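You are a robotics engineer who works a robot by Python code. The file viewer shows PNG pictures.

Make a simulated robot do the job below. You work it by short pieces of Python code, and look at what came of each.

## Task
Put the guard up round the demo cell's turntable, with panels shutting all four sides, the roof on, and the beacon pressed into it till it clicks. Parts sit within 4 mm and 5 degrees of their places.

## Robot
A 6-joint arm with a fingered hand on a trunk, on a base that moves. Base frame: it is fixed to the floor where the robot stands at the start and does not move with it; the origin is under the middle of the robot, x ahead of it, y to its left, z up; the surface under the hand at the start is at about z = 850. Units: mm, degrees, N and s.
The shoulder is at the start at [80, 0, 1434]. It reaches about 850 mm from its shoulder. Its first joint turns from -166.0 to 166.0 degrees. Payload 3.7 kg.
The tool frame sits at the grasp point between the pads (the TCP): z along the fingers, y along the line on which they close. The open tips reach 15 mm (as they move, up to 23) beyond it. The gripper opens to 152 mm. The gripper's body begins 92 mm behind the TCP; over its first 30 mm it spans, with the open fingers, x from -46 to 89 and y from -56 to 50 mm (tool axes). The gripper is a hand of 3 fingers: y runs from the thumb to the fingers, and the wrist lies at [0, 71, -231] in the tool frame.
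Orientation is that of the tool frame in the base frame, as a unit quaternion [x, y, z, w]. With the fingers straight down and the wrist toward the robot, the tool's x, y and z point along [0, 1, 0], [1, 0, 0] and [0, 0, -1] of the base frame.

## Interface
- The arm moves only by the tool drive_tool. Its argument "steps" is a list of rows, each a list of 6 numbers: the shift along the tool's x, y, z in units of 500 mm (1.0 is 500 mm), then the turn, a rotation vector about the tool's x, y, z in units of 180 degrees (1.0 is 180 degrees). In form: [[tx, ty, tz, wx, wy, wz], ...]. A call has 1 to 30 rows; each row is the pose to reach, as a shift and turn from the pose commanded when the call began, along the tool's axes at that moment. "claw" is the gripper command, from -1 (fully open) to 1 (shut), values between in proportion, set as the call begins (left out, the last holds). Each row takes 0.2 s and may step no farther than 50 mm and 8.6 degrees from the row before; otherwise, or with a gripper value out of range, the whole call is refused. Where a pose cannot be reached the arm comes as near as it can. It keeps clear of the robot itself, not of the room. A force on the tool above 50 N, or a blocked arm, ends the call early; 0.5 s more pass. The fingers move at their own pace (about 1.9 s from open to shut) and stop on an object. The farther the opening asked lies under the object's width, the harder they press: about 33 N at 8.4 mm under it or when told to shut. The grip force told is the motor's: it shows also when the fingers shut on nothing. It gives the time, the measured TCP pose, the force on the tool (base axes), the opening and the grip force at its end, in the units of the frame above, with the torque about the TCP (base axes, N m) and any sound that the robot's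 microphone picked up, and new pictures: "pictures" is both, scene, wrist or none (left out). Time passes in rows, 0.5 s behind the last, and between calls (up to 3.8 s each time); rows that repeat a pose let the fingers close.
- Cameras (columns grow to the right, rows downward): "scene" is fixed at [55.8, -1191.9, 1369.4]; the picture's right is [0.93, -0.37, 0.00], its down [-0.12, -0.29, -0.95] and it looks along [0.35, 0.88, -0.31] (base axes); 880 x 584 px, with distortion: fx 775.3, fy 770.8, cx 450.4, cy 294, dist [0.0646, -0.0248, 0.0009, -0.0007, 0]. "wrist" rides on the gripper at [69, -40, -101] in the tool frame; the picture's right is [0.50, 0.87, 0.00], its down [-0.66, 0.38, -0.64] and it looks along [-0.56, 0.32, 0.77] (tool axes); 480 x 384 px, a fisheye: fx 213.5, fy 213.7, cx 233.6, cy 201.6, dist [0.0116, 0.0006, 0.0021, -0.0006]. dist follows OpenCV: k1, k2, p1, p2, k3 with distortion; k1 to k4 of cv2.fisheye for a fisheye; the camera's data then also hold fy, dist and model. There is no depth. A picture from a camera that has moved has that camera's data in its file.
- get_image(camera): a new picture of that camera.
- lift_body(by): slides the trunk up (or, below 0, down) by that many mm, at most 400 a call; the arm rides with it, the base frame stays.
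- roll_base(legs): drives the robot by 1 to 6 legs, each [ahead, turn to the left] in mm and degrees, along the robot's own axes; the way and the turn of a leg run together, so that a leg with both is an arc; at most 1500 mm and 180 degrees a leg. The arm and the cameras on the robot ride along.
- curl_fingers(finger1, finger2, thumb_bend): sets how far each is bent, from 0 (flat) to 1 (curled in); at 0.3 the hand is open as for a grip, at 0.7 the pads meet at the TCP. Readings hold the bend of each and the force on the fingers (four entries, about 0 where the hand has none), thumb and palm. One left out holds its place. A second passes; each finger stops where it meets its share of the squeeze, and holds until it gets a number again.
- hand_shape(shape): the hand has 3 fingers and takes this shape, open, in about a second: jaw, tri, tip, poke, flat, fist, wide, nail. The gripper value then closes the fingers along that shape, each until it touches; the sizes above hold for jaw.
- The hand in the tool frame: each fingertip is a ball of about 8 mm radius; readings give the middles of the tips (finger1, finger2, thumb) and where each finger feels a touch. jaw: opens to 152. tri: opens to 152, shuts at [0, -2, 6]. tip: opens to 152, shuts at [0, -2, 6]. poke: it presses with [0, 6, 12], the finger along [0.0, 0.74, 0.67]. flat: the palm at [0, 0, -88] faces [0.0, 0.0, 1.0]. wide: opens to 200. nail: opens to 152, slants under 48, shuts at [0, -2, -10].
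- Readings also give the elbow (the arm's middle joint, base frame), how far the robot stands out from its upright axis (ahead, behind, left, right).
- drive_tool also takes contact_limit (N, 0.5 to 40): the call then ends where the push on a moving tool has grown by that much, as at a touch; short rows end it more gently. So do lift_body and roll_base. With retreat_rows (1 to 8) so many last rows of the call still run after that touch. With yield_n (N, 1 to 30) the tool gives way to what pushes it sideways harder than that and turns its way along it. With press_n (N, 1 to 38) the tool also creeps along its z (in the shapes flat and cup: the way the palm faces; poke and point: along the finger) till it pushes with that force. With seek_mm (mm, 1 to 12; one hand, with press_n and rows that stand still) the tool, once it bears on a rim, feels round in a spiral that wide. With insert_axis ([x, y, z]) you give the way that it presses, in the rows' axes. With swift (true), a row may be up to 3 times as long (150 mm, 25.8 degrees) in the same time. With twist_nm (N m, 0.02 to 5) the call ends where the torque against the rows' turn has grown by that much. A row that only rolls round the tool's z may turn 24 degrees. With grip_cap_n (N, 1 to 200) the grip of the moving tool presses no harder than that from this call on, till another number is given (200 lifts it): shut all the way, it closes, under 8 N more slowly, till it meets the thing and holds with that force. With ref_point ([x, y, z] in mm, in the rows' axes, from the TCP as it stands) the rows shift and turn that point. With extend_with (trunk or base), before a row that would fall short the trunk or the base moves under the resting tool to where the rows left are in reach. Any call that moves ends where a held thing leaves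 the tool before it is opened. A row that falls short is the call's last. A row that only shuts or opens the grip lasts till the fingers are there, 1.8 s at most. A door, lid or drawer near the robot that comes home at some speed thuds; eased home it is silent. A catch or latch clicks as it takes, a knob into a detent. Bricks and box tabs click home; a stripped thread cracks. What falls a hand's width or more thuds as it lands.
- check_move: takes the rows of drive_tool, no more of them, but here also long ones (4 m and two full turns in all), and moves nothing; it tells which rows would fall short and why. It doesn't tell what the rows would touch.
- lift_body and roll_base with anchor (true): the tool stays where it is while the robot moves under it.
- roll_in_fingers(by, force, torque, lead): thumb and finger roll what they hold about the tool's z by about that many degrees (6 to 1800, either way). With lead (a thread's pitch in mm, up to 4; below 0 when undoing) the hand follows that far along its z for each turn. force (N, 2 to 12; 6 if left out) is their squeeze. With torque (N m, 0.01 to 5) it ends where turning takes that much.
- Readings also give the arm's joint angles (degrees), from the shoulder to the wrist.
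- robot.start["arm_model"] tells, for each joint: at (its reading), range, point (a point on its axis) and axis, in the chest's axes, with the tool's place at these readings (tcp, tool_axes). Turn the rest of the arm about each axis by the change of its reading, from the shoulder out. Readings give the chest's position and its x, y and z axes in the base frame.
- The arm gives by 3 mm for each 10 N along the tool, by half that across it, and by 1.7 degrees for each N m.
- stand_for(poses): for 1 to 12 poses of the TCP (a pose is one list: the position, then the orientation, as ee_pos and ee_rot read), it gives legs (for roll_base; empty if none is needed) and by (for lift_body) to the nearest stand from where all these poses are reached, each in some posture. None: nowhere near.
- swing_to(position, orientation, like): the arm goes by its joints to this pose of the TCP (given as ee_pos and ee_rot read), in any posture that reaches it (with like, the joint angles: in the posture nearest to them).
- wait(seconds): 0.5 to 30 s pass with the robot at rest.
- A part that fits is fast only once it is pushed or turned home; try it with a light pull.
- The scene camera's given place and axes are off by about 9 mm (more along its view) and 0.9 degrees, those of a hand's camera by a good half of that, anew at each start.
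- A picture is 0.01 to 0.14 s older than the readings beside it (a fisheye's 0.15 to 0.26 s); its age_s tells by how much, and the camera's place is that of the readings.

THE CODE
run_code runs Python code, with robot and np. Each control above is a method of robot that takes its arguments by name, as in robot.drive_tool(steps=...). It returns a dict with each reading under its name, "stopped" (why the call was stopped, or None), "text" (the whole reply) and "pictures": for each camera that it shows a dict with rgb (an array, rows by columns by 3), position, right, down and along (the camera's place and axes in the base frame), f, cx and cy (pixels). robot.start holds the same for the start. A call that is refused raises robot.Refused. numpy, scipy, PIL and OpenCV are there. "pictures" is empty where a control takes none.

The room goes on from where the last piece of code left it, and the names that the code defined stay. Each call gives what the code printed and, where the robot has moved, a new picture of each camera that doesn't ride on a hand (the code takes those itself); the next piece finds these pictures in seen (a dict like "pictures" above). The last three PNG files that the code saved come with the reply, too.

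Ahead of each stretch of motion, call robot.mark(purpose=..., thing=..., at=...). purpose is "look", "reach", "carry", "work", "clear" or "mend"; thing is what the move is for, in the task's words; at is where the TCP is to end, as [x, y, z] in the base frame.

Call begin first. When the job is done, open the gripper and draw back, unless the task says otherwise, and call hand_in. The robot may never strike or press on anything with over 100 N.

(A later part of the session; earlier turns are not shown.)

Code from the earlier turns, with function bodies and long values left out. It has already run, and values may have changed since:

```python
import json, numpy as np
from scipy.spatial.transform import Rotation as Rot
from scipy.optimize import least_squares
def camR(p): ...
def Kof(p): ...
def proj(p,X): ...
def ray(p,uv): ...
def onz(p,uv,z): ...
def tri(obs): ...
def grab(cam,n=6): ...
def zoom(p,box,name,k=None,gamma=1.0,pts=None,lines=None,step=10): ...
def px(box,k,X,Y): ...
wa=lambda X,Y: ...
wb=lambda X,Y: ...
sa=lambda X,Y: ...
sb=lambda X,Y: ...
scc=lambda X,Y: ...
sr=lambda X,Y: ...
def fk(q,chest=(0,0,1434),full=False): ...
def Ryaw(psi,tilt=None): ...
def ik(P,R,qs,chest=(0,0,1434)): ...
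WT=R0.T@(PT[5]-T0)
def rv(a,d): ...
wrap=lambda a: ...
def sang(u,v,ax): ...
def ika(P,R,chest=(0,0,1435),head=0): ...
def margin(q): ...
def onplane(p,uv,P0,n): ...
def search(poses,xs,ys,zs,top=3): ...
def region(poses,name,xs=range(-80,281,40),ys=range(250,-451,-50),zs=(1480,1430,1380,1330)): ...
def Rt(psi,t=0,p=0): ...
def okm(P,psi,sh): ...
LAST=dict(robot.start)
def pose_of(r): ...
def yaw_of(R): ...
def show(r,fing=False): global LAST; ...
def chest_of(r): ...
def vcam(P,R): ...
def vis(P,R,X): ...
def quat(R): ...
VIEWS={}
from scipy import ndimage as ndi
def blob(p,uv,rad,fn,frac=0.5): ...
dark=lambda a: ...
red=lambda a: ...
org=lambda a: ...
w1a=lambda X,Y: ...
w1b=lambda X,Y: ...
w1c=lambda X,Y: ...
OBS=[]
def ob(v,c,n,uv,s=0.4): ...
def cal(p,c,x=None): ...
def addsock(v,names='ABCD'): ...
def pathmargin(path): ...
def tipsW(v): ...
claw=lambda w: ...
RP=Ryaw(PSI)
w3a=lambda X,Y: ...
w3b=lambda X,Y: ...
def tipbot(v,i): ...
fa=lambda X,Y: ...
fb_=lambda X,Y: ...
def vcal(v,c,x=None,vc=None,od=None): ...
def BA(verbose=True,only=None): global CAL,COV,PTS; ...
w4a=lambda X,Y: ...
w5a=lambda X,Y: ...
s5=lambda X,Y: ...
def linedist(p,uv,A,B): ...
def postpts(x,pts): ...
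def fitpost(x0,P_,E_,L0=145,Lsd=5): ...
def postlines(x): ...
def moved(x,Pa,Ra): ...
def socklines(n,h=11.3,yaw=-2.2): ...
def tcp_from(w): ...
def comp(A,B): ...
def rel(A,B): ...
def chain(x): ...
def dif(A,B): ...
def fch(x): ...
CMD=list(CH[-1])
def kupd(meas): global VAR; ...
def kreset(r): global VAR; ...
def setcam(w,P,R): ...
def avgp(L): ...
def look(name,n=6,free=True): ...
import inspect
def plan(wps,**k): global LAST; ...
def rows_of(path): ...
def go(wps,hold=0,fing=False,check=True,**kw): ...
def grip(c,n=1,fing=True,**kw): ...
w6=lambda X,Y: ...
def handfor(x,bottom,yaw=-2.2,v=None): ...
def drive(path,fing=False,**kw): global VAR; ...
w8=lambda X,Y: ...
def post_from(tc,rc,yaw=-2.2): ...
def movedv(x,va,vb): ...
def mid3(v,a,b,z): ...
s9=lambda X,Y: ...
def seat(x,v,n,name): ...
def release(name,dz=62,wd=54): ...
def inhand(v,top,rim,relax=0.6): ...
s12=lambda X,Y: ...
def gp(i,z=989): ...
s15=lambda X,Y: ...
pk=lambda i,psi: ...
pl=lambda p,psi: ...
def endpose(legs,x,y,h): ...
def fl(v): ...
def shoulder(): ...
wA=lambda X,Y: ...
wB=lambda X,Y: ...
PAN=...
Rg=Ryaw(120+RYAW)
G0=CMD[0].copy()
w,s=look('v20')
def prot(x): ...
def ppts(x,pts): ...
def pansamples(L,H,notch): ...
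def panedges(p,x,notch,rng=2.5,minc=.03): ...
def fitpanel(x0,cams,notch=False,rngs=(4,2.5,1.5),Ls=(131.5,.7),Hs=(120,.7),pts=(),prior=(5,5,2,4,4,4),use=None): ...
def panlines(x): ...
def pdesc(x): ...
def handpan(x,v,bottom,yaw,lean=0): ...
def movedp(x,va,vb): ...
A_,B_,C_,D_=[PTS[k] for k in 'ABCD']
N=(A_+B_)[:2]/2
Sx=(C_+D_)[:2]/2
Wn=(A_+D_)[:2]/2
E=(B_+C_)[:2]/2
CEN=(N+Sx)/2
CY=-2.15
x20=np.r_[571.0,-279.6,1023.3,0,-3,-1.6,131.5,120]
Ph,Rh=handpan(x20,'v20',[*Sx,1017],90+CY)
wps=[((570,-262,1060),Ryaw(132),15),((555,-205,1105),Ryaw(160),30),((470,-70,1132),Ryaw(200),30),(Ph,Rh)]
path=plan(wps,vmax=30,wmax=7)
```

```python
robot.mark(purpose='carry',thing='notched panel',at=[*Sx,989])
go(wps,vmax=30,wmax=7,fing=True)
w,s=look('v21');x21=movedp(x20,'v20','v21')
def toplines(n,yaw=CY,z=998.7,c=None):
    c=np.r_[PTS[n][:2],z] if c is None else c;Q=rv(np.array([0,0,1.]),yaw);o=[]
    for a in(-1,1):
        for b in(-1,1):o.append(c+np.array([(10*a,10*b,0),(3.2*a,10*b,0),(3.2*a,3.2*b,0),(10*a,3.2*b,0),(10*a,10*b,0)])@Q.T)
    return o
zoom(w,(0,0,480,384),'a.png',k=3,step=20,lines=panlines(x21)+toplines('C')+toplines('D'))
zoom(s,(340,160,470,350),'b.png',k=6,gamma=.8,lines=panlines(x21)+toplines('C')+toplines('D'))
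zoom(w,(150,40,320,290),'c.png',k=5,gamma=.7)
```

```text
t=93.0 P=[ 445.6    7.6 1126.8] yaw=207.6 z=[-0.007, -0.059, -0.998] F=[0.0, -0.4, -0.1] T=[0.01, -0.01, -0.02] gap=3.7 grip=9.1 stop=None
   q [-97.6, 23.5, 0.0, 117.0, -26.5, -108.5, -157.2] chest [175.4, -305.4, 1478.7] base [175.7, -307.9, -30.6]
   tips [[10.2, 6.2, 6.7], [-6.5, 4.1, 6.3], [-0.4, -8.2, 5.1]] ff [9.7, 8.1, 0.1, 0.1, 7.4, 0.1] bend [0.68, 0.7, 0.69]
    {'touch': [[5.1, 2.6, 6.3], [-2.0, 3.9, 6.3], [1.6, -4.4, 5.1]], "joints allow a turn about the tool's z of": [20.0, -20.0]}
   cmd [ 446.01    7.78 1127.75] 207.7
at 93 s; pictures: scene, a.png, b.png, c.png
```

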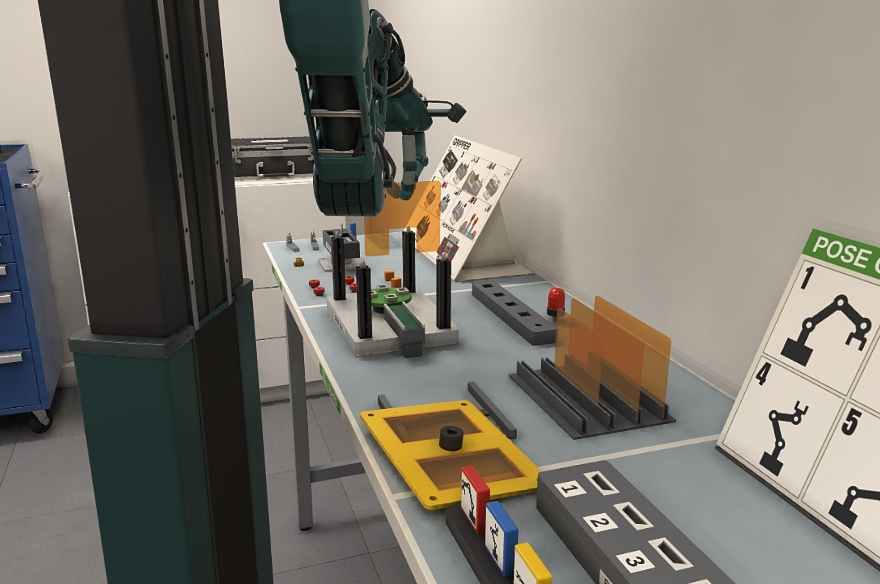

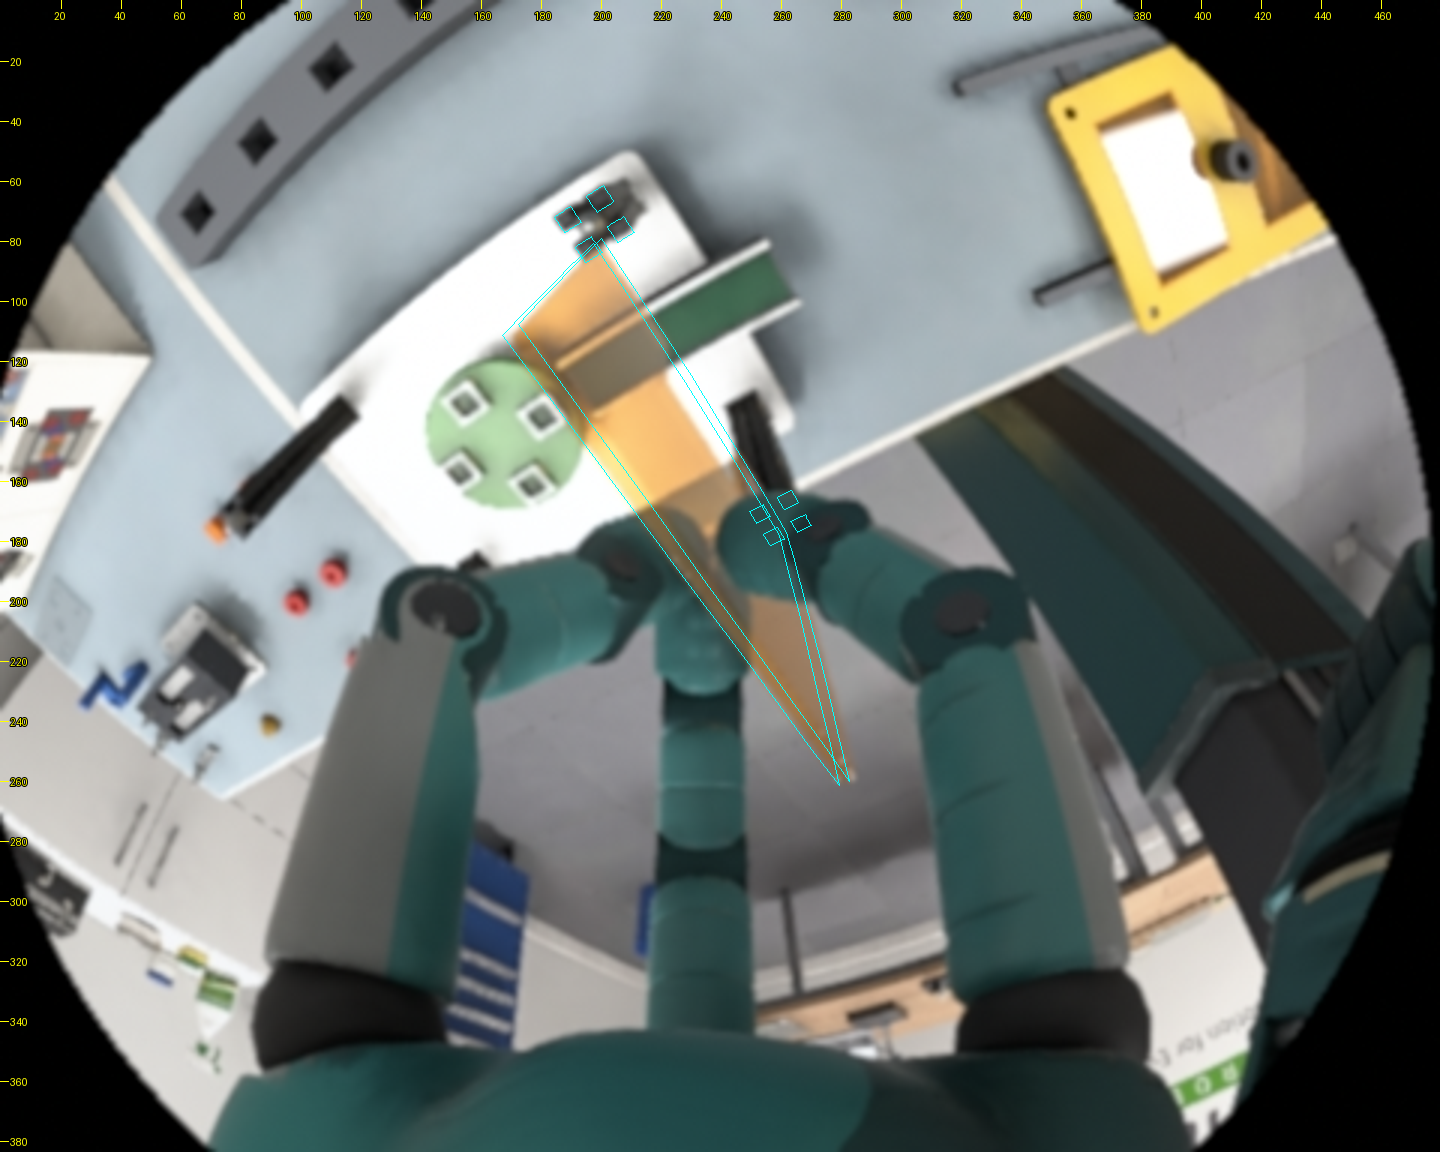

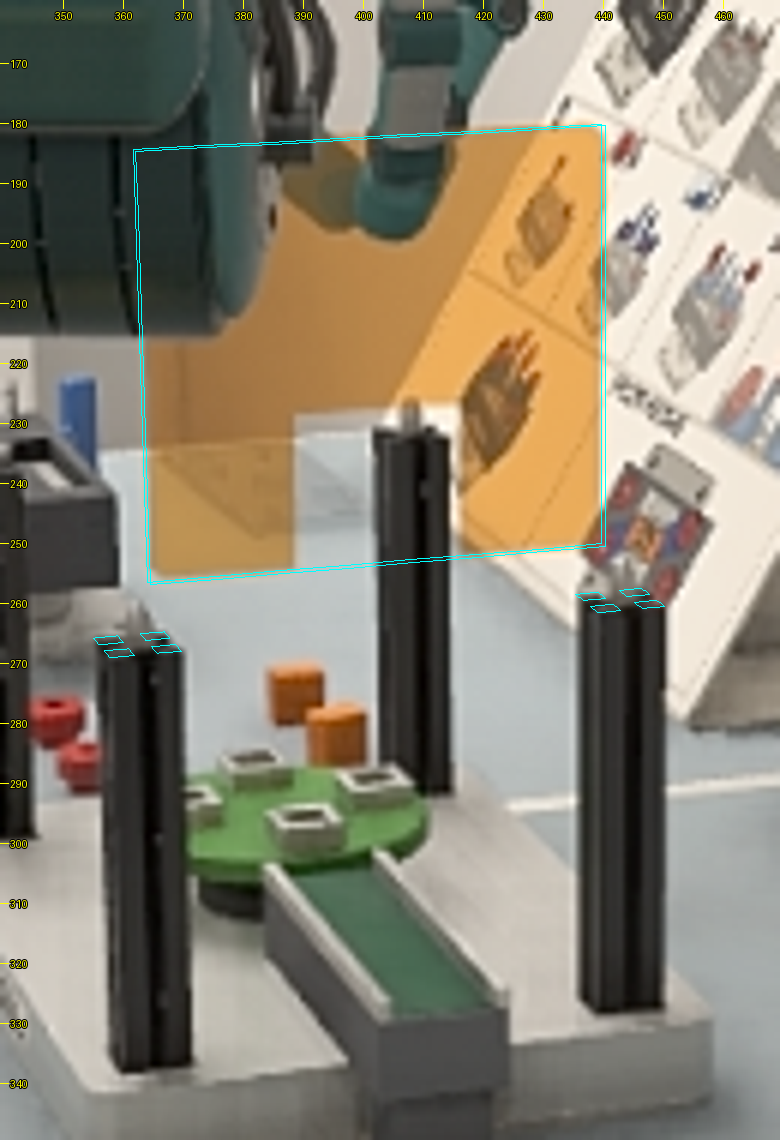

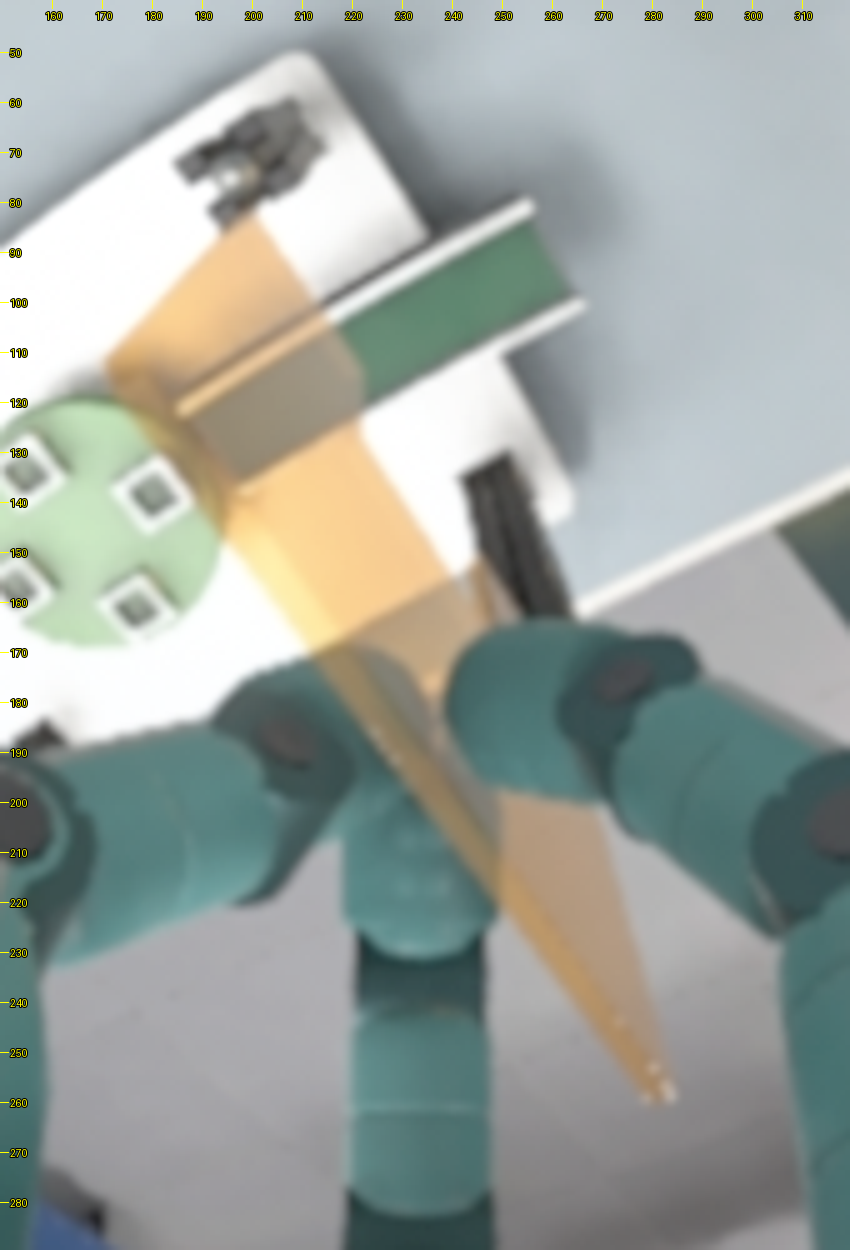

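```python
def addblob(v,n,rad,fn=None,frac=.4,s=.4):
    w=vcal(v,'w');uv=proj(w,PTS[n])[0];b=blob(w,uv,rad,fn or dark,frac);print(v,n,(b-uv).round(1));ob(v,'w',n,b,s)
for n in('nN','nE','nS','nW'):addblob('v21',n,4)
for n in('r1','r2'):addblob('v21',n,8,red,.5)
W=VIEWS['v21']['w']
zoom(W,(175,48,230,103),'a.png',k=18,gamma=.6,step=5)
zoom(W,(335,5,450,120),'b.png',k=9,gamma=.9)
zoom(VIEWS['v21']['s'],(350,220,460,280),'c.png',k=12,gamma=.7)
a=W['rgb'].astype(float);n=np.array([.8,-.6]);print([ndi.map_coordinates(a[...,2],[[157+n[1]*t],[205+n[0]*t]],order=1)[0].round() for t in range(-8,14)])
print([ndi.map_coordinates(a[...,1],[[157+n[1]*t],[205+n[0]*t]],order=1)[0].round() for t in range(-8,14)])
```

```text
v21 nN [-0.8  0.8]
v21 nE [-0.7  0.9]
v21 nS [-1.   0.5]
v21 nW [-0.9  0.5]
v21 r1 [ 5.5 -3.2]
v21 r2 [-0.9  0.5]
[np.float64(254.0), np.float64(254.0), np.float64(254.0), np.float64(252.0), np.float64(243.0), np.float64(220.0), np.float64(190.0), np.float64(165.0), np.float64(152.0), np.float64(148.0), np.float64(146.0), np.float64(143.0), np.float64(137.0), np.float64(130.0), np.float64(124.0), np.float64(121.0), np.float64(121.0), np.float64(121.0), np.float64(120.0), np.float64(120.0), np.float64(119.0), np.float64(119.0)]
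[np.float64(255.0), np.float64(255.0), np.float64(255.0), np.float64(254.0), np.float64(254.0), np.float64(249.0), np.float64(242.0), np.float64(236.0), np.float64(233.0), np.float64(232.0), np.float64(231.0), np.float64(229.0), np.float64(224.0), np.float64(214.0), np.float64(206.0), np.float64(203.0), np.float64(201.0), np.float64(200.0), np.float64(199.0), np.float64(199.0), np.float64(198.0), np.float64(196.0)]
at 93 s; pictures: a.png, b.png, c.png
```

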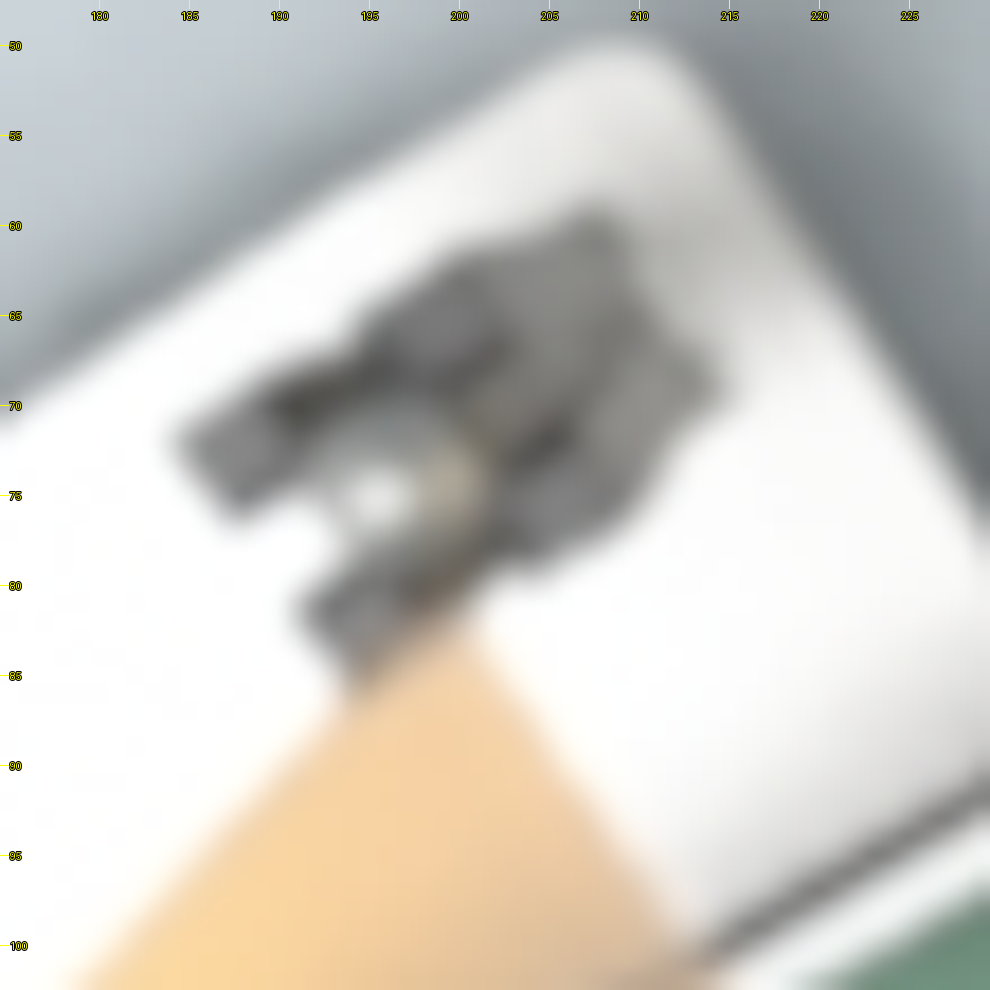

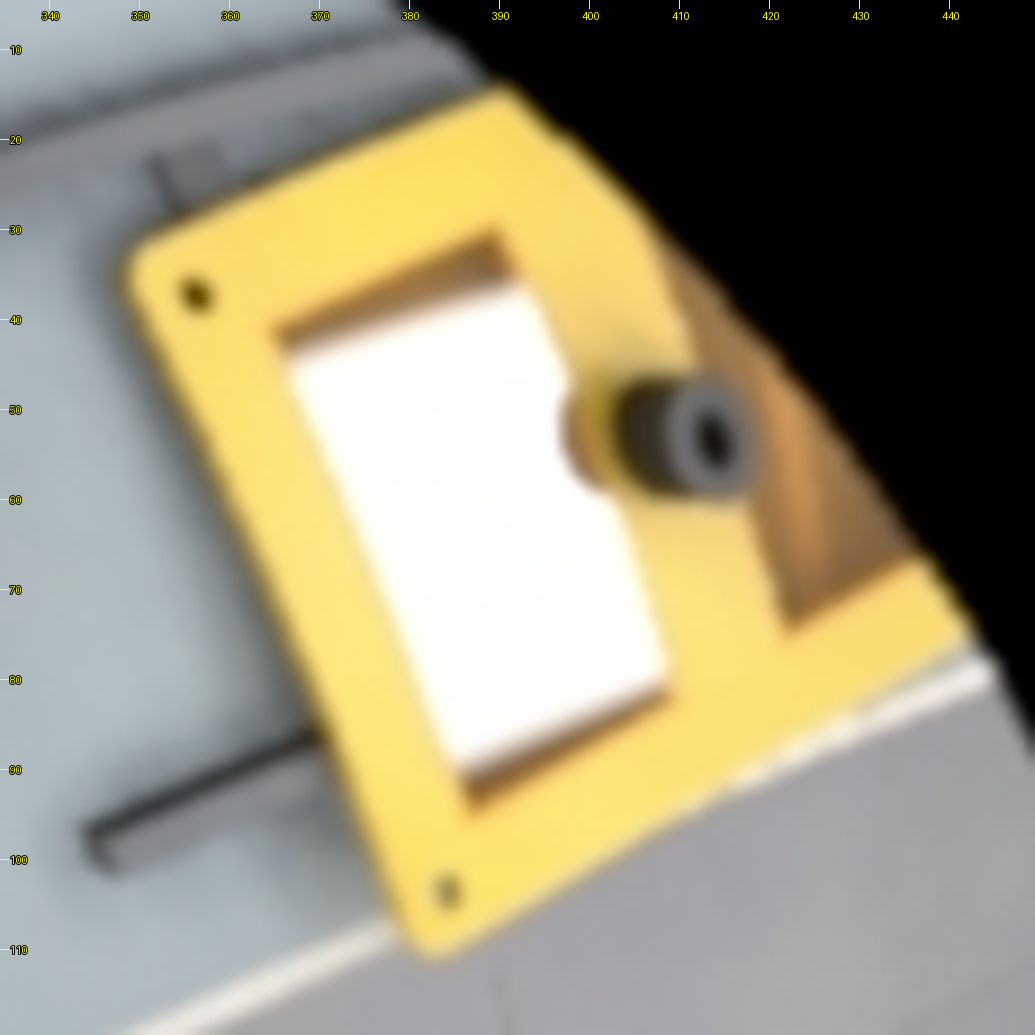

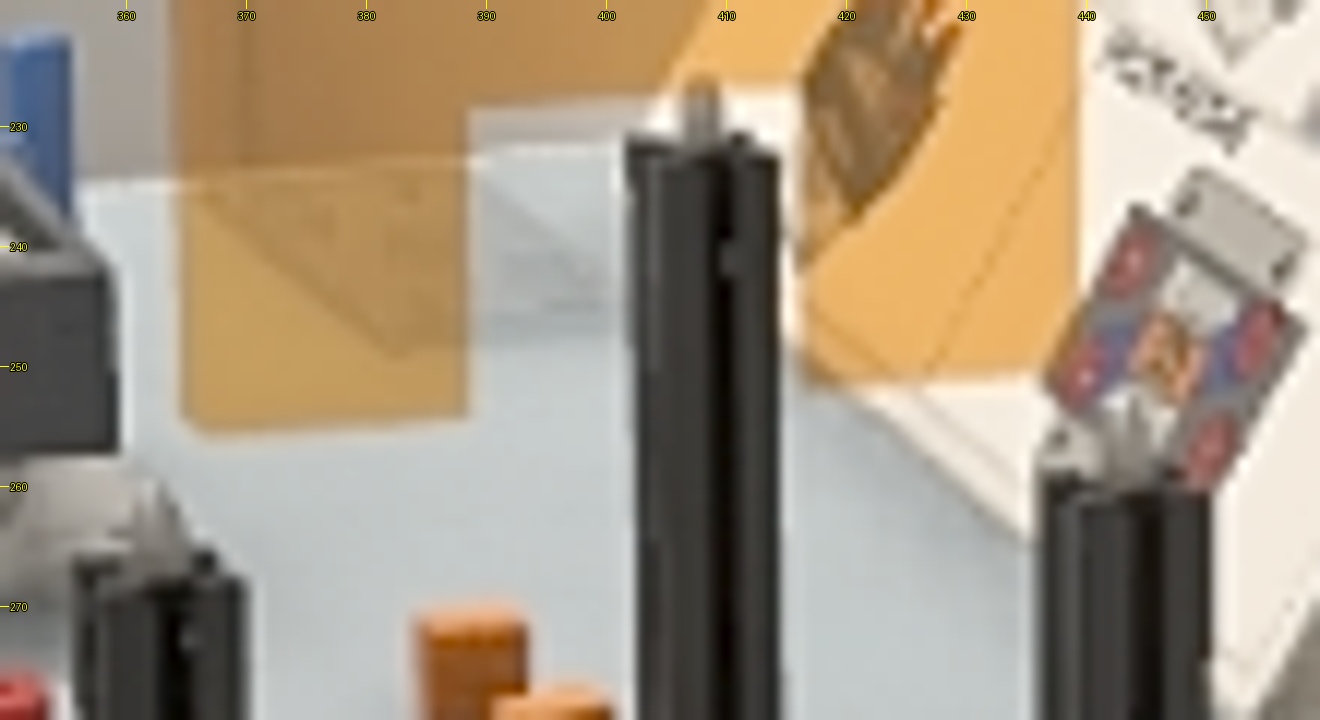

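```python
OBS[:]=[o for o in OBS if not(o[0]=='v21' and o[2]=='r1')]
wa21=lambda X,Y:px((175,48),18,X,Y);wb21=lambda X,Y:px((335,5),9,X,Y);sc21=lambda X,Y:px((350,220),12,X,Y)
ob('v21','w','rNE',wb21(196,295),.4);ob('v21','w','rNW',wb21(448,890),.5);ob('v21','w','wNE',wb21(268,328),.6);ob('v21','w','wNW',wb21(472,822),.6);ob('v21','w','wSE',wb21(497,224),.6)
ob('v21','w','boss',wb21(714,441),.4);ob('v0','s','boss',sr(611,370),.3)
ob('v21','w','w2NW',wb21(787,640),.6);ob('v0','s','w2NW',sr(385,538),.4);ob('v21','w','wSW',wb21(676,703),.6);ob('v0','s','wSW',sr(315,438),.4)
ob('v21','w','pinC',wa21(375,495),.5);ob('v21','s','pinC',sc21(1135,402),.6)
BA(only=lambda n:n in('A','B','C','D','boss','pinC','rNE','rNW','w2NW','wSW','wSE','wNW','wNE'))
w=vcal('v21','w');s=vcal('v21','s')
TC=onz(w,[wa21(245,448),wa21(432,325),wa21(556,505),wa21(365,610)],998.7);print('C top',TC,TC.mean(0)-PTS['C'])
def topscene(s,n,uL,uR,v):
    c=onplane(s,[((uL+uR)/2,v)],PTS[n],[0.35,1,0])[0];return c-np.r_[PTS[n][:2],c[2]]
print('D top',topscene(s,'D',sc21(73,600)[0],sc21(250,600)[0],270),'C top',topscene(s,'C',sc21(1037,520)[0],sc21(1213,520)[0],263),'B top',topscene(s,'B',sc21(625,180)[0],sc21(782,180)[0],235))
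TH=2.0
src=inspect.getsource if False else None
def panedges(p,x,notch,rng=2.5,minc=.02):
    a=p['rgb'].astype(np.float32)+6;g=(a[...,0]-a[...,2])/(a[...,0]+25);L,H=x[6],x[7];out=[]
    for k,u,t in pansamples(L,H,notch):
        d=np.array([0,1.,0]) if k in'TB' else np.array([0,0,1.]);X=np.array([0,u*L,-t*H])
        q=proj(p,ppts(x,[X,X+d,X+[TH,0,0],X-[TH,0,0],X+dict(T=[0,0,-2],B=[0,0,2],P=[0,-2,0],M=[0,2,0])[k]]))
        tv=q[1]-q[0];n=np.array([-tv[1],tv[0]])/np.linalg.norm(tv)
        if n@(q[4]-q[0])<0:n=-n
        sg=TH if n@(q[2]-q[0])<0 else -TH;q0_=q[2] if sg>0 else q[3]
        if not(8<q0_[0]<g.shape[1]-9 and 8<q0_[1]<g.shape[0]-9):continue
        ts=np.arange(-rng-1.5,rng+1.51,.25);tv/=np.linalg.norm(tv)
        pr=np.mean([ndi.map_coordinates(g,[(q0_[1]+n[1]*ts+tv[1]*o),(q0_[0]+n[0]*ts+tv[0]*o)],order=1) for o in(-1,0,1)],0)
        dg=ndi.gaussian_filter1d(pr,2.5,order=1)*4;dg[:6]=-9;dg[-6:]=-9;j=int(np.argmax(dg))
        if j<=6 or j>=len(ts)-7 or dg[j]<minc:continue
        off=ts[j]+.25*.5*(dg[j-1]-dg[j+1])/(dg[j-1]-2*dg[j]+dg[j+1])
        ins=a[int(round(q0_[1]+n[1]*(off+2))),int(round(q0_[0]+n[0]*(off+2)))];ou=a[int(round(q0_[1]+n[1]*(off-2))),int(round(q0_[0]+n[0]*(off-2)))]
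        if ins[0]<ins[2]*1.1 or (ou[1]>ou[0]*1.2): continue
        out.append((k,u,t,sg,n,q0_+n*off))
    return out
def panlines(x):
    L,H=x[6]/2,x[7];return [ppts(x,[(d,-L,0),(d,L,0),(d,L,-H),(d,-L,-H),(d,-L,0)]) for d in(-TH,TH)]
x21=fitpanel(x21,[w,s],True,Ls=(130,2),Hs=(120,1.5));print(pdesc(x21))
def endsvs(x,n1,n2):
    b=ppts(x,[(0,-x[6]/2,-x[7]),(0,x[6]/2,-x[7])]);a,c=PTS[n1][:2],PTS[n2][:2];e=(c-a)/np.linalg.norm(c-a);nn=np.array([e[1],-e[0]])
    print('across',[(round((b[i,:2]-a)@nn,2)) for i in(0,1)],'end gaps to post axes',round((b[0,:2]-a)@e,2),round((c-b[1,:2])@e,2),'z',b[:,2].round(1))
endsvs(x21,'C','D')
zoom(w,(150,40,320,290),'a.png',k=5,gamma=.7,lines=panlines(x21)+toplines('C'))
zoom(s,(350,170,460,280),'b.png',k=10,gamma=.7,lines=panlines(x21))
```

```text
cal [ 0.54 -2.07 -1.74  0.15  0.19  0.29 -0.27  5.82  5.01  0.18  0.09  0.3 ] 
sd  [0.58 0.68 0.67 0.1  0.1  0.09 2.42 2.58 2.34 0.1  0.1  0.09]
v0 [-0.14 -0.13  0.32 -0.05  0.03 -0.05]
v1 [ 0.18  0.42 -0.4   0.02 -0.12 -0.  ]
v11 [ 0.19  0.06 -0.11 -0.01 -0.06 -0.06]
v12 [-0.48 -0.66  0.09 -0.06  0.08  0.14]
v18 [-0.32  0.18 -0.08 -0.03  0.02  0.2 ]
v2 [ 0.09  0.07  0.06  0.07 -0.04  0.04]
v21 [ 0.03 -0.38 -0.04 -0.21  0.06 -0.03]
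v3 [-0.38  0.81  0.32  0.07  0.05 -0.18]
v4 [ 0.94 -0.06 -0.37  0.09  0.03  0.05]
v5 [ 0.66 -0.03  0.27 -0.01 -0.2  -0.06]
v7 [ 0.03 -0.15 -0.05 -0.03 -0.   -0.  ]
v8 [-0.22  0.01  0.03  0.    0.04 -0.01]
v9 [-0.05 -0.12 -0.03 -0.03  0.01  0.  ]
A [382.15 217.37 875.36] +- [0.43 0.44 0.78]
B [522.46 212.12 875.35] +- [0.4  0.41 0.77]
C [514.57   1.87 875.37] +- [0.42 0.43 0.77]
D [374.29   7.1  875.36] +- [0.48 0.46 0.78]
boss [ 382.84 -371.72  883.86] +- [0.88 1.22 1.26]
pinC [ 515.49    1.22 1010.43] +- [0.65 0.77 1.31]
rNE [ 445.08 -261.67  859.77] +- [0.65 0.76 1.13]
rNW [ 305.35 -269.92  872.87] +- [0.81 1.   1.2 ]
w2NW [ 323.77 -396.71  869.85] +- [1.04 1.64 1.46]
wNE [ 433.76 -275.08  861.07] +- [0.74 0.89 1.22]
wNW [ 317.16 -281.85  872.23] +- [0.86 1.01 1.24]
wSE [ 438.09 -345.96  859.53] +- [0.93 0.93 1.28]
wSW [ 322.7  -353.73  870.47] +- [1.   1.56 1.4 ]
big res [('v0', 'w', 'pin1', [1.5, 0.7]), ('v0', 's', 'q0N', [1.1, 0.2]), ('v12', 'w', 'nE', [1.5, 1.0])]
C top [[522.02   7.38 998.7 ]
 [521.65  -5.4  998.7 ]
 [508.71  -5.05 998.7 ]
 [509.96   7.46 998.7 ]] [  1.01  -0.77 123.33]
D top [ 0.8  -0.28  0.  ] C top [ 0.69 -0.24  0.  ] B top [ 0.23 -0.08  0.  ]
n [{'T': 15, 'B': 5, 'P': 9, 'M': 14}, {'T': 11, 'B': 12, 'P': 8, 'M': 14}] med res 0.2
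x [ 444.27    3.01 1136.61    0.85   -0.13   88.12  128.84  119.92] sd [0.25 0.16 0.31 0.21 0.19 0.13 0.34 0.41]
yaw 88.12 up [ 0.01 -0.01  1.  ] bottom ends [[507.7, 2.2, 1016.2], [379.0, 6.5, 1017.2]]
across [np.float64(0.1), np.float64(-0.47)] end gaps to post axes 6.86 4.69 z [1016.2 1017.2]
at 93 s; pictures: a.png, b.png
```

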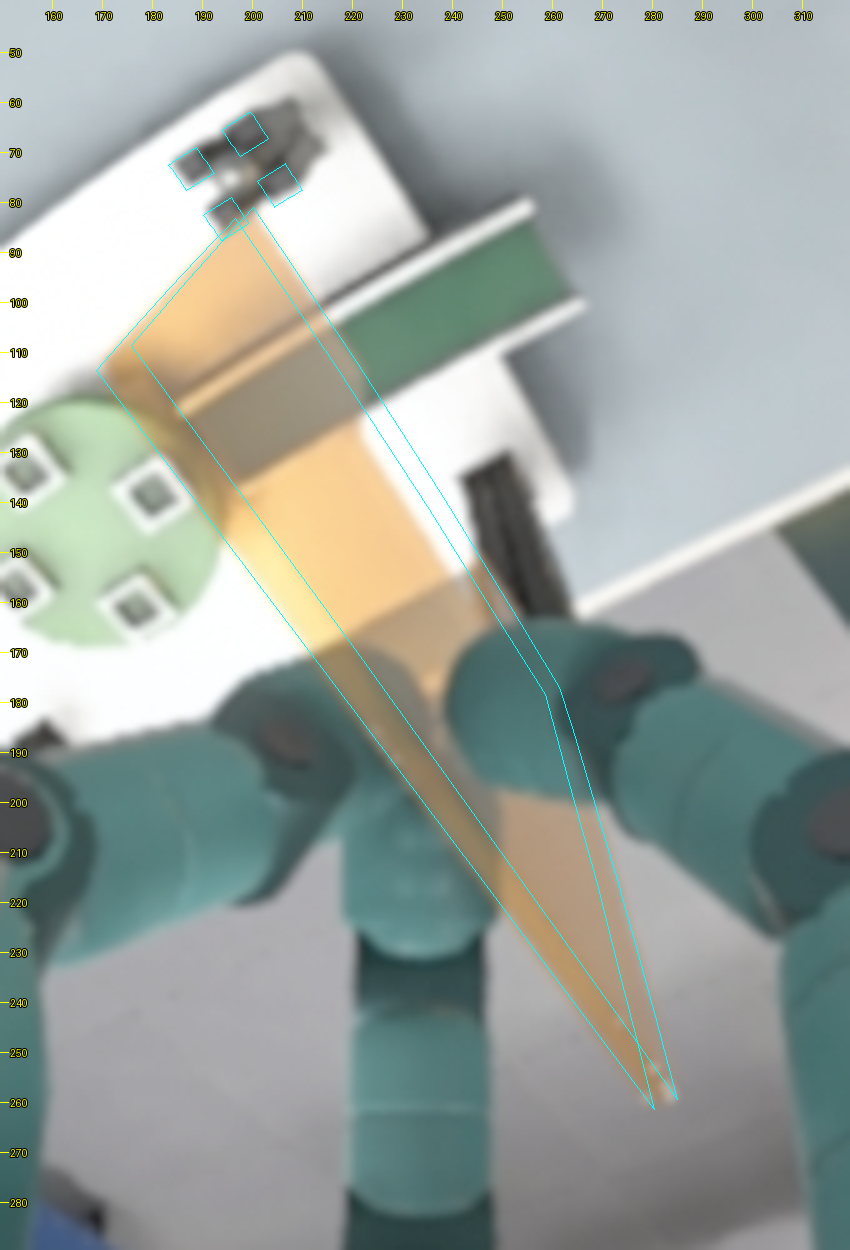

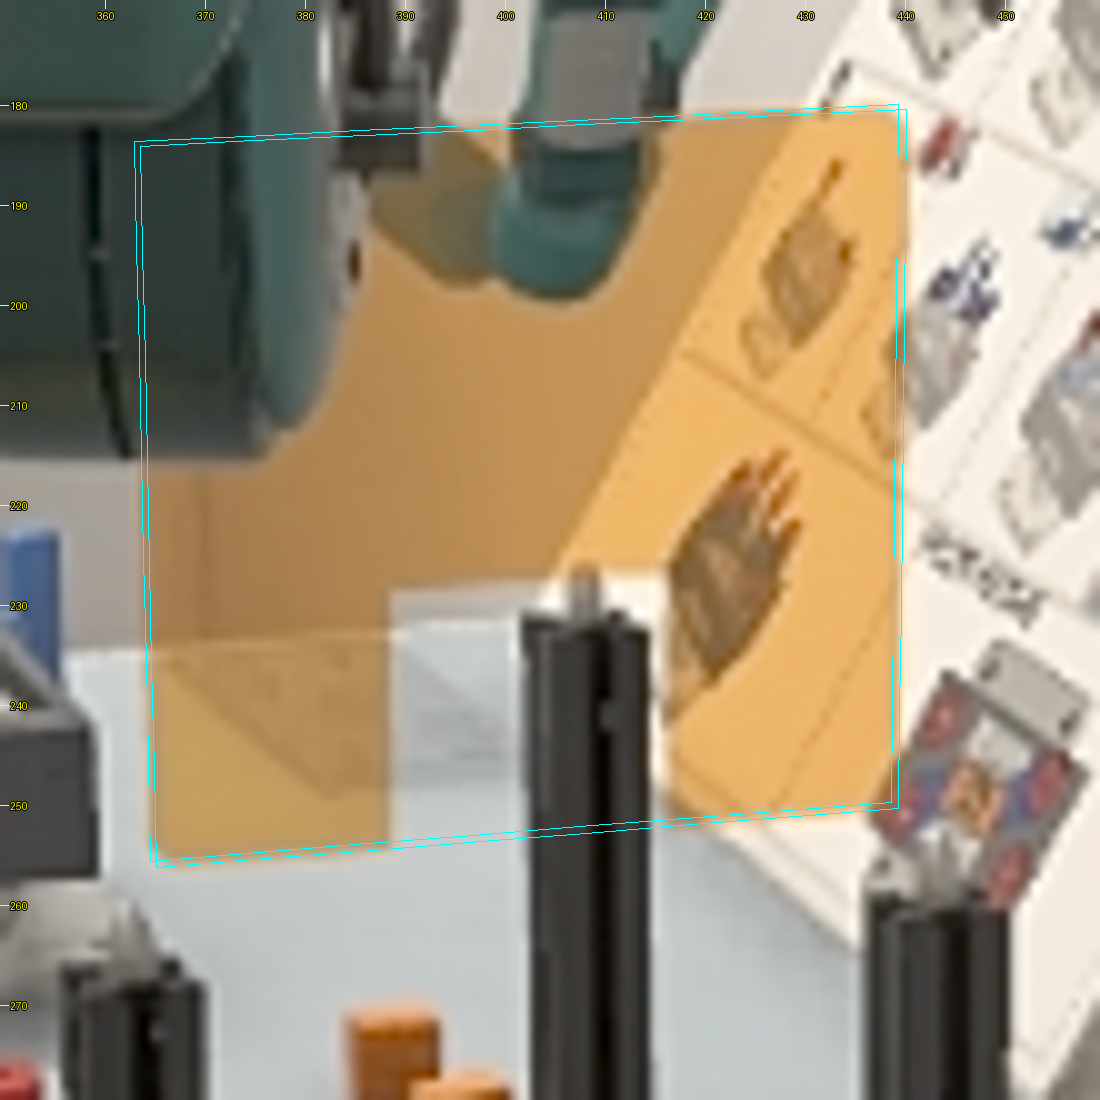

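```python
def slide(x,v,cen,yaw,name,z1=1011,limit=4):
    Pa,Ra=handpan(x,v,[*cen,z1],yaw);Pe=Pa-[0,0,z1-872.5]
    robot.mark(purpose='carry',thing=name,at=(Pe+[0,0,3]).tolist())
    path=plan([(Pa,Ra,0),(Pe,Ra)],vmax=5.2,ease=False)
    if len(path)>30: path=plan([(Pa,Ra,0),(Pe,Ra)],vmax=6,ease=False)
    path=[(Pa,Ra)]+[p for p in path if p[0][2]<Pa[2]-1]
    m=pathmargin(path);print(len(path),m[0],m[-1])
    r=drive(path,True,contact_limit=limit);print('lower edge z',z1-(Pa[2]-r['ee_pos'][2]));return r
slide(x21,'v21',Sx+[.8,-.4],90+CY,'notched panel')
w,s=look('v22',free=False)
zoom(w,(100,20,380,330),'a.png',k=4,gamma=.7)
zoom(s,(330,220,470,360),'b.png',k=7,gamma=.7)
```

```text
28 8.0 28.0
t=99.6 P=[446.2   8.5 987.4] yaw=207.6 z=[0.005, -0.069, -0.998] F=[0.3, 0.2, 0.9] T=[0.01, 0.0, 0.02] gap=3.7 grip=8.4 stop=stopped in row 28: the force on the tool changed by as much as was asked; the commanded pose now lies on the row's line, as far along as the tool got
   q [-98.0, 12.7, 0.0, 99.3, -26.1, -83.2, -144.9] chest [175.5, -305.2, 1478.6] base [175.7, -307.9, -30.6]
   tips [[10.2, 6.2, 6.7], [-5.8, 4.2, 5.1], [-0.4, -8.2, 5.1]] ff [10.1, 9.1, 0.1, 0.1, 7.9, 0.0] bend [0.68, 0.71, 0.69]
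    {'touch': [[5.2, 3.0, 6.2], [-2.0, 2.7, 6.0], [1.7, -3.8, 5.2]], "joints allow a turn about the tool's z of": [60.0, -20.0], 'stopped in row 28': "the force on the tool changed by as much as was asked; the commanded pose now lies on the row's line, as far along as the tool got"}
   cmd [447.14   8.88 987.4 ] 207.4
lower edge z 876.6479651910435
at 100 s; pictures: scene, a.png, b.png
```

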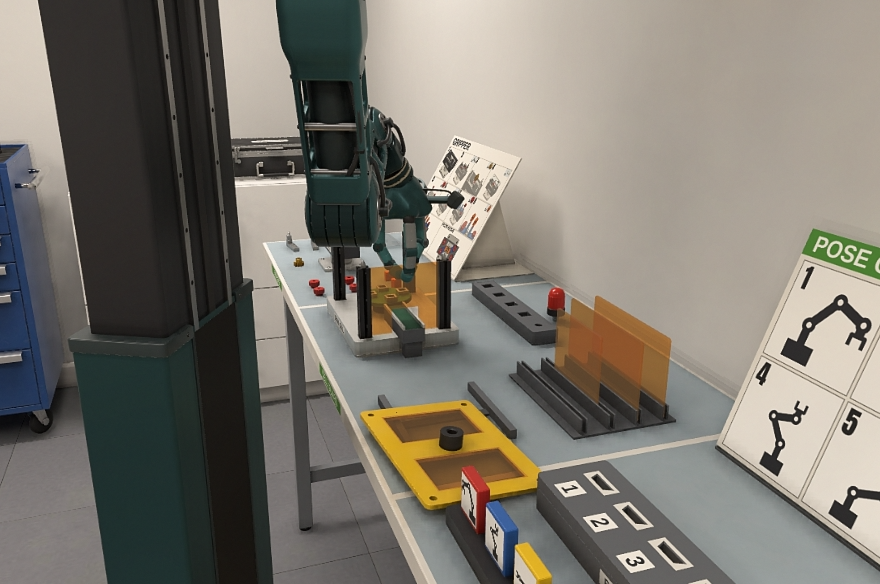

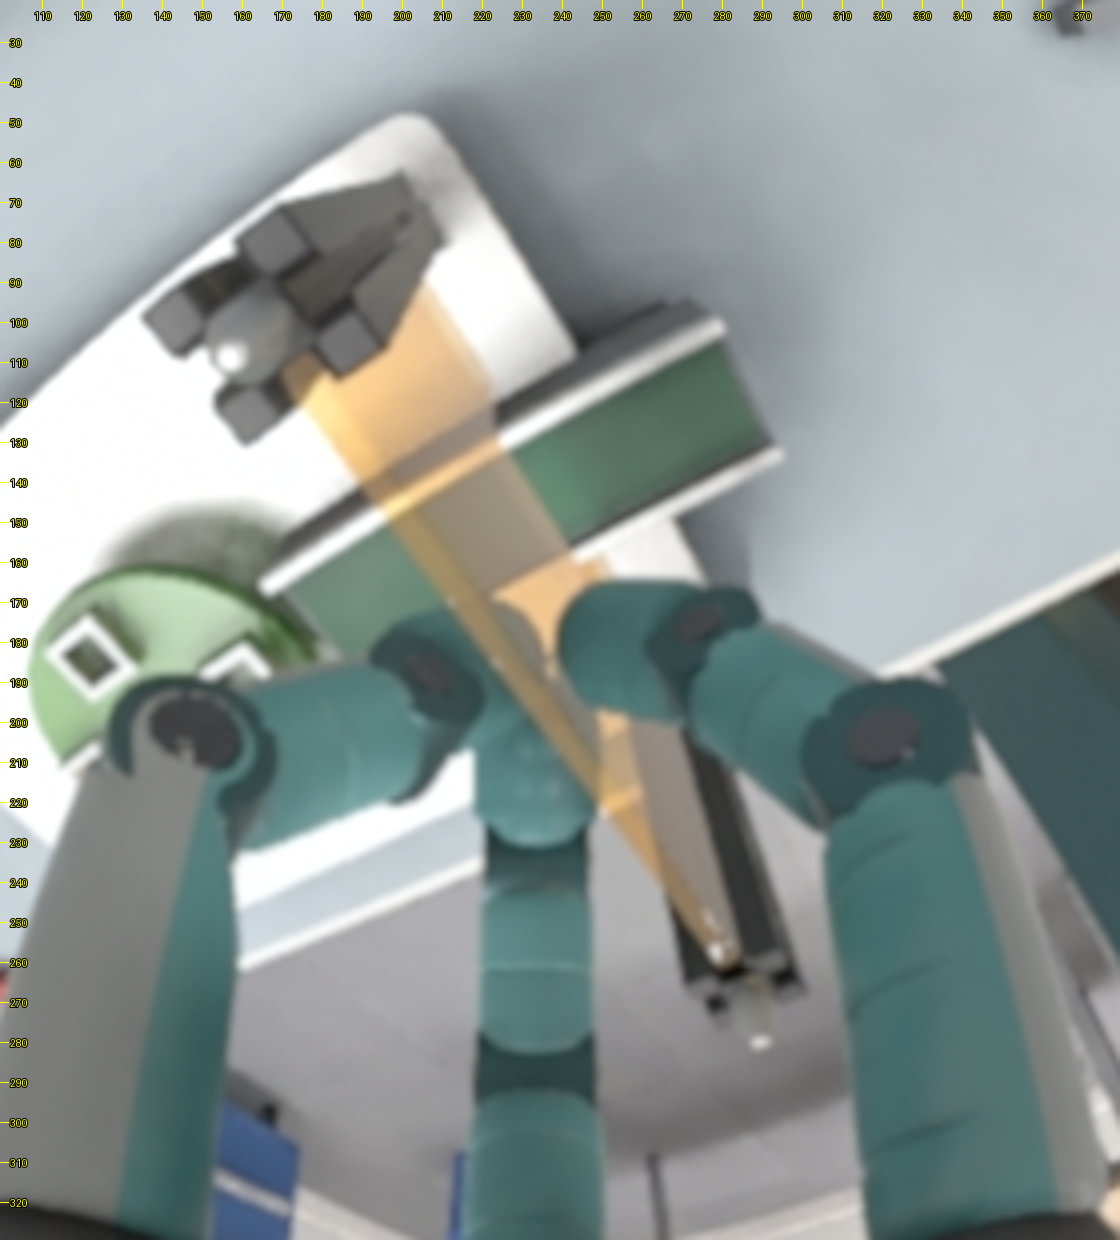

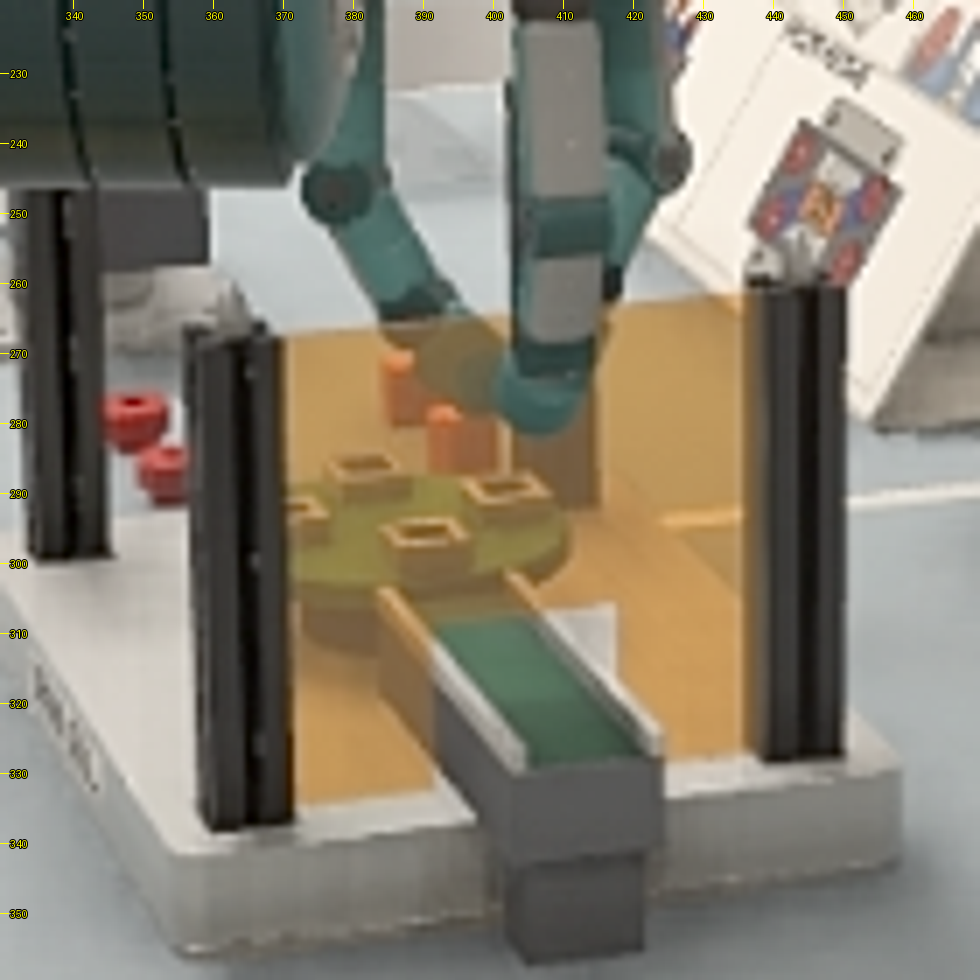

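```python
ch,h=chest_of(LAST)
def mg(P,R,z):
    s=ika(P,R,np.r_[ch[:2],z],h);D=np.linalg.norm(np.array(P)+R@WT-np.r_[shoulder()[:2],z])
    return f"{margin(s[0]):.0f}/{D:.0f}" if s else f"far/{D:.0f}"
Rs_=CMD[1]
def Rx(a): return rv(np.array([1.,0,0]),a)
def Ry(a): return rv(np.array([0,1.,0]),a)
T={'pick1':(PAN[1]+[3,0,-9],Rg),'pick1up':(PAN[1]+[3,0,45],Rg),'Nhi':((*(N+[2,4]),1128),Rs_),'Nlo':((*(N+[2,4]),985),Rs_),
'pick2':(PAN[2]+[-3,0,-9],Ryaw(178.4)),'pick2up':(PAN[2]+[-3,0,120],Ryaw(178.4)),'pick3':(PAN[3]+[-3,0,-9],Ryaw(178.4)),'pick3up':(PAN[3]+[-3,0,120],Ryaw(178.4)),
'Whi':((*Wn,1128),RP),'Wlo':((*Wn,985),RP),'Ehi':((*E,1128),RP),'Elo':((*E,985),RP),'mid':((560,-100,1132),RP),'mid2':((450,-20,1132),RP),'roof':((*CEN,1050),Ryaw(210))}
for k,(P,R) in T.items():print(k.ljust(8),[mg(P,R,z) for z in(1479,1460,1445,1430)])
print(robot.check_move(steps=rows_of([(np.array(T['Nhi'][0]),Rs_),(np.array(T['Nlo'][0]),Rs_)]))['text'])
```

```text
pick1    ['17/460', '14/448', '12/440', '9/431']
pick1up  ['9/428', '6/419', '3/411', '1/404']
Nhi      ['34/578', '31/575', '29/572', '27/570']
Nlo      ['far/624', 'far/616', 'far/610', '21/605']
pick2    ['4/447', '4/435', '3/426', '3/417']
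pick2up  ['1/378', '-0/370', '-0/365', '-1/360']
pick3    ['4/480', '3/469', '3/460', '2/452']
pick3up  ['0/416', '-0/410', '-1/405', '-1/401']
Whi      ['1/480', '-1/476', '-3/473', '-5/470']
Wlo      ['20/534', '17/525', '15/518', '13/512']
Ehi      ['14/513', '11/509', '10/506', '8/504']
Elo      ['35/564', '32/555', '29/549', '27/543']
mid      ['5/368', '2/362', '-1/358', '-3/355']
mid2     ['-3/374', '-5/368', '-7/364', '-9/361']
roof     ['28/486', '27/478', '25/473', '22/468']
would fall short: row 2 (row 2: the arm is stretched; short by 43.0 mm and 0.0 degrees; the last pose is in reach with the trunk moved by -50.0 mm; with extend_with the robot looks for a place from which the rows are in reach)
fingertips at the last pose, as now bent (base frame): [[452.0, 206.0, 979.0], [447.0, 221.0, 979.0], [460.0, 221.0, 979.0]]
at 100 s; pictures: scene
```

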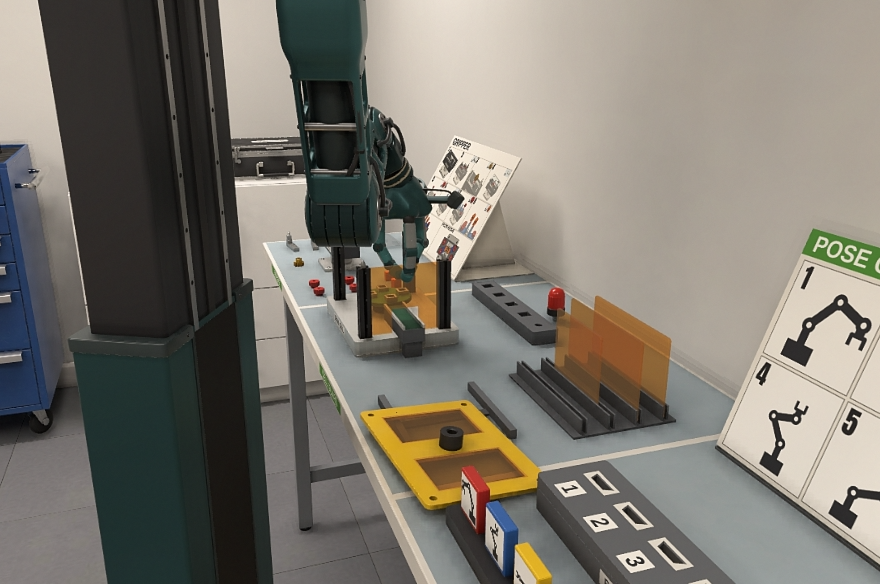

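```python
g=PAN[1]+[3.0,0,-9]
up=release('notched panel',56,38)
robot.mark(purpose='reach',thing='short panel',at=g.tolist())
go([(up,CMD[1],12),(g+[-25,50,66],Ryaw(132),25),(g+[0,0,45],Rg,10),(g,Rg)],vmax=36)
grip(1.0,2,grip_cap_n=9)
w,s=look('v23')
zoom(w,(60,20,330,290),'a.png',k=4,gamma=.8)
```

```text
t=100.8 P=[446.    8.4 987.2] yaw=207.6 z=[0.005, -0.069, -0.998] F=[-0.3, 0.6, -0.5] T=[-0.02, 0.0, -0.01] gap=36.7 grip=0.1 stop=None
   q [-98.0, 12.7, 0.0, 99.3, -26.1, -83.1, -144.9] chest [175.3, -305.4, 1478.7] base [175.7, -307.9, -30.6]
    {'mean force': [-0.14, 0.16, 0.06], "joints allow a turn about the tool's z of": [60.0, -20.0]}
   cmd [446.94   8.79 987.29] 207.5
t=104.5 P=[ 617.5 -282.9  964.4] yaw=118.5 z=[0.003, -0.003, -1.0] F=[-0.3, 0.2, 0.3] T=[0.02, 0.0, 0.02] gap=36.8 grip=0.0 stop=None
   q [-50.6, 11.5, 0.0, 95.5, -40.2, -97.9, -107.2] chest [175.3, -305.6, 1478.7] base [175.7, -307.9, -30.6]
    {"joints allow a turn about the tool's z of": [30.0, -60.0]}
   cmd [ 617.08 -282.73  964.14] 118.4
t=106.4 P=[ 617.5 -282.8  964.3] yaw=118.5 z=[0.003, -0.003, -1.0] F=[0.3, 0.0, -0.8] T=[0.02, 0.01, 0.01] gap=4.4 grip=9.1 stop=None
   q [-50.6, 11.4, 0.0, 95.6, -40.2, -97.9, -107.2] chest [175.4, -305.5, 1478.7] base [175.7, -307.9, -30.6]
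   tips [[10.2, 6.0, 6.5], [-6.9, 4.2, 5.0], [-0.1, -8.9, 5.5]] ff [9.7, 7.7, 0.0, 0.0, 6.6, 0.1] bend [0.68, 0.7, 0.69]
    {'mean force': [0.03, 0.08, 0.23], 'touch': [[5.2, 3.5, 6.0], [-2.2, 3.7, 4.9], [2.1, -3.7, 4.9]], "joints allow a turn about the tool's z of": [30.0, -60.0]}
   cmd [ 617.15 -282.74  964.19] 118.4
at 106 s; pictures: scene, a.png
```

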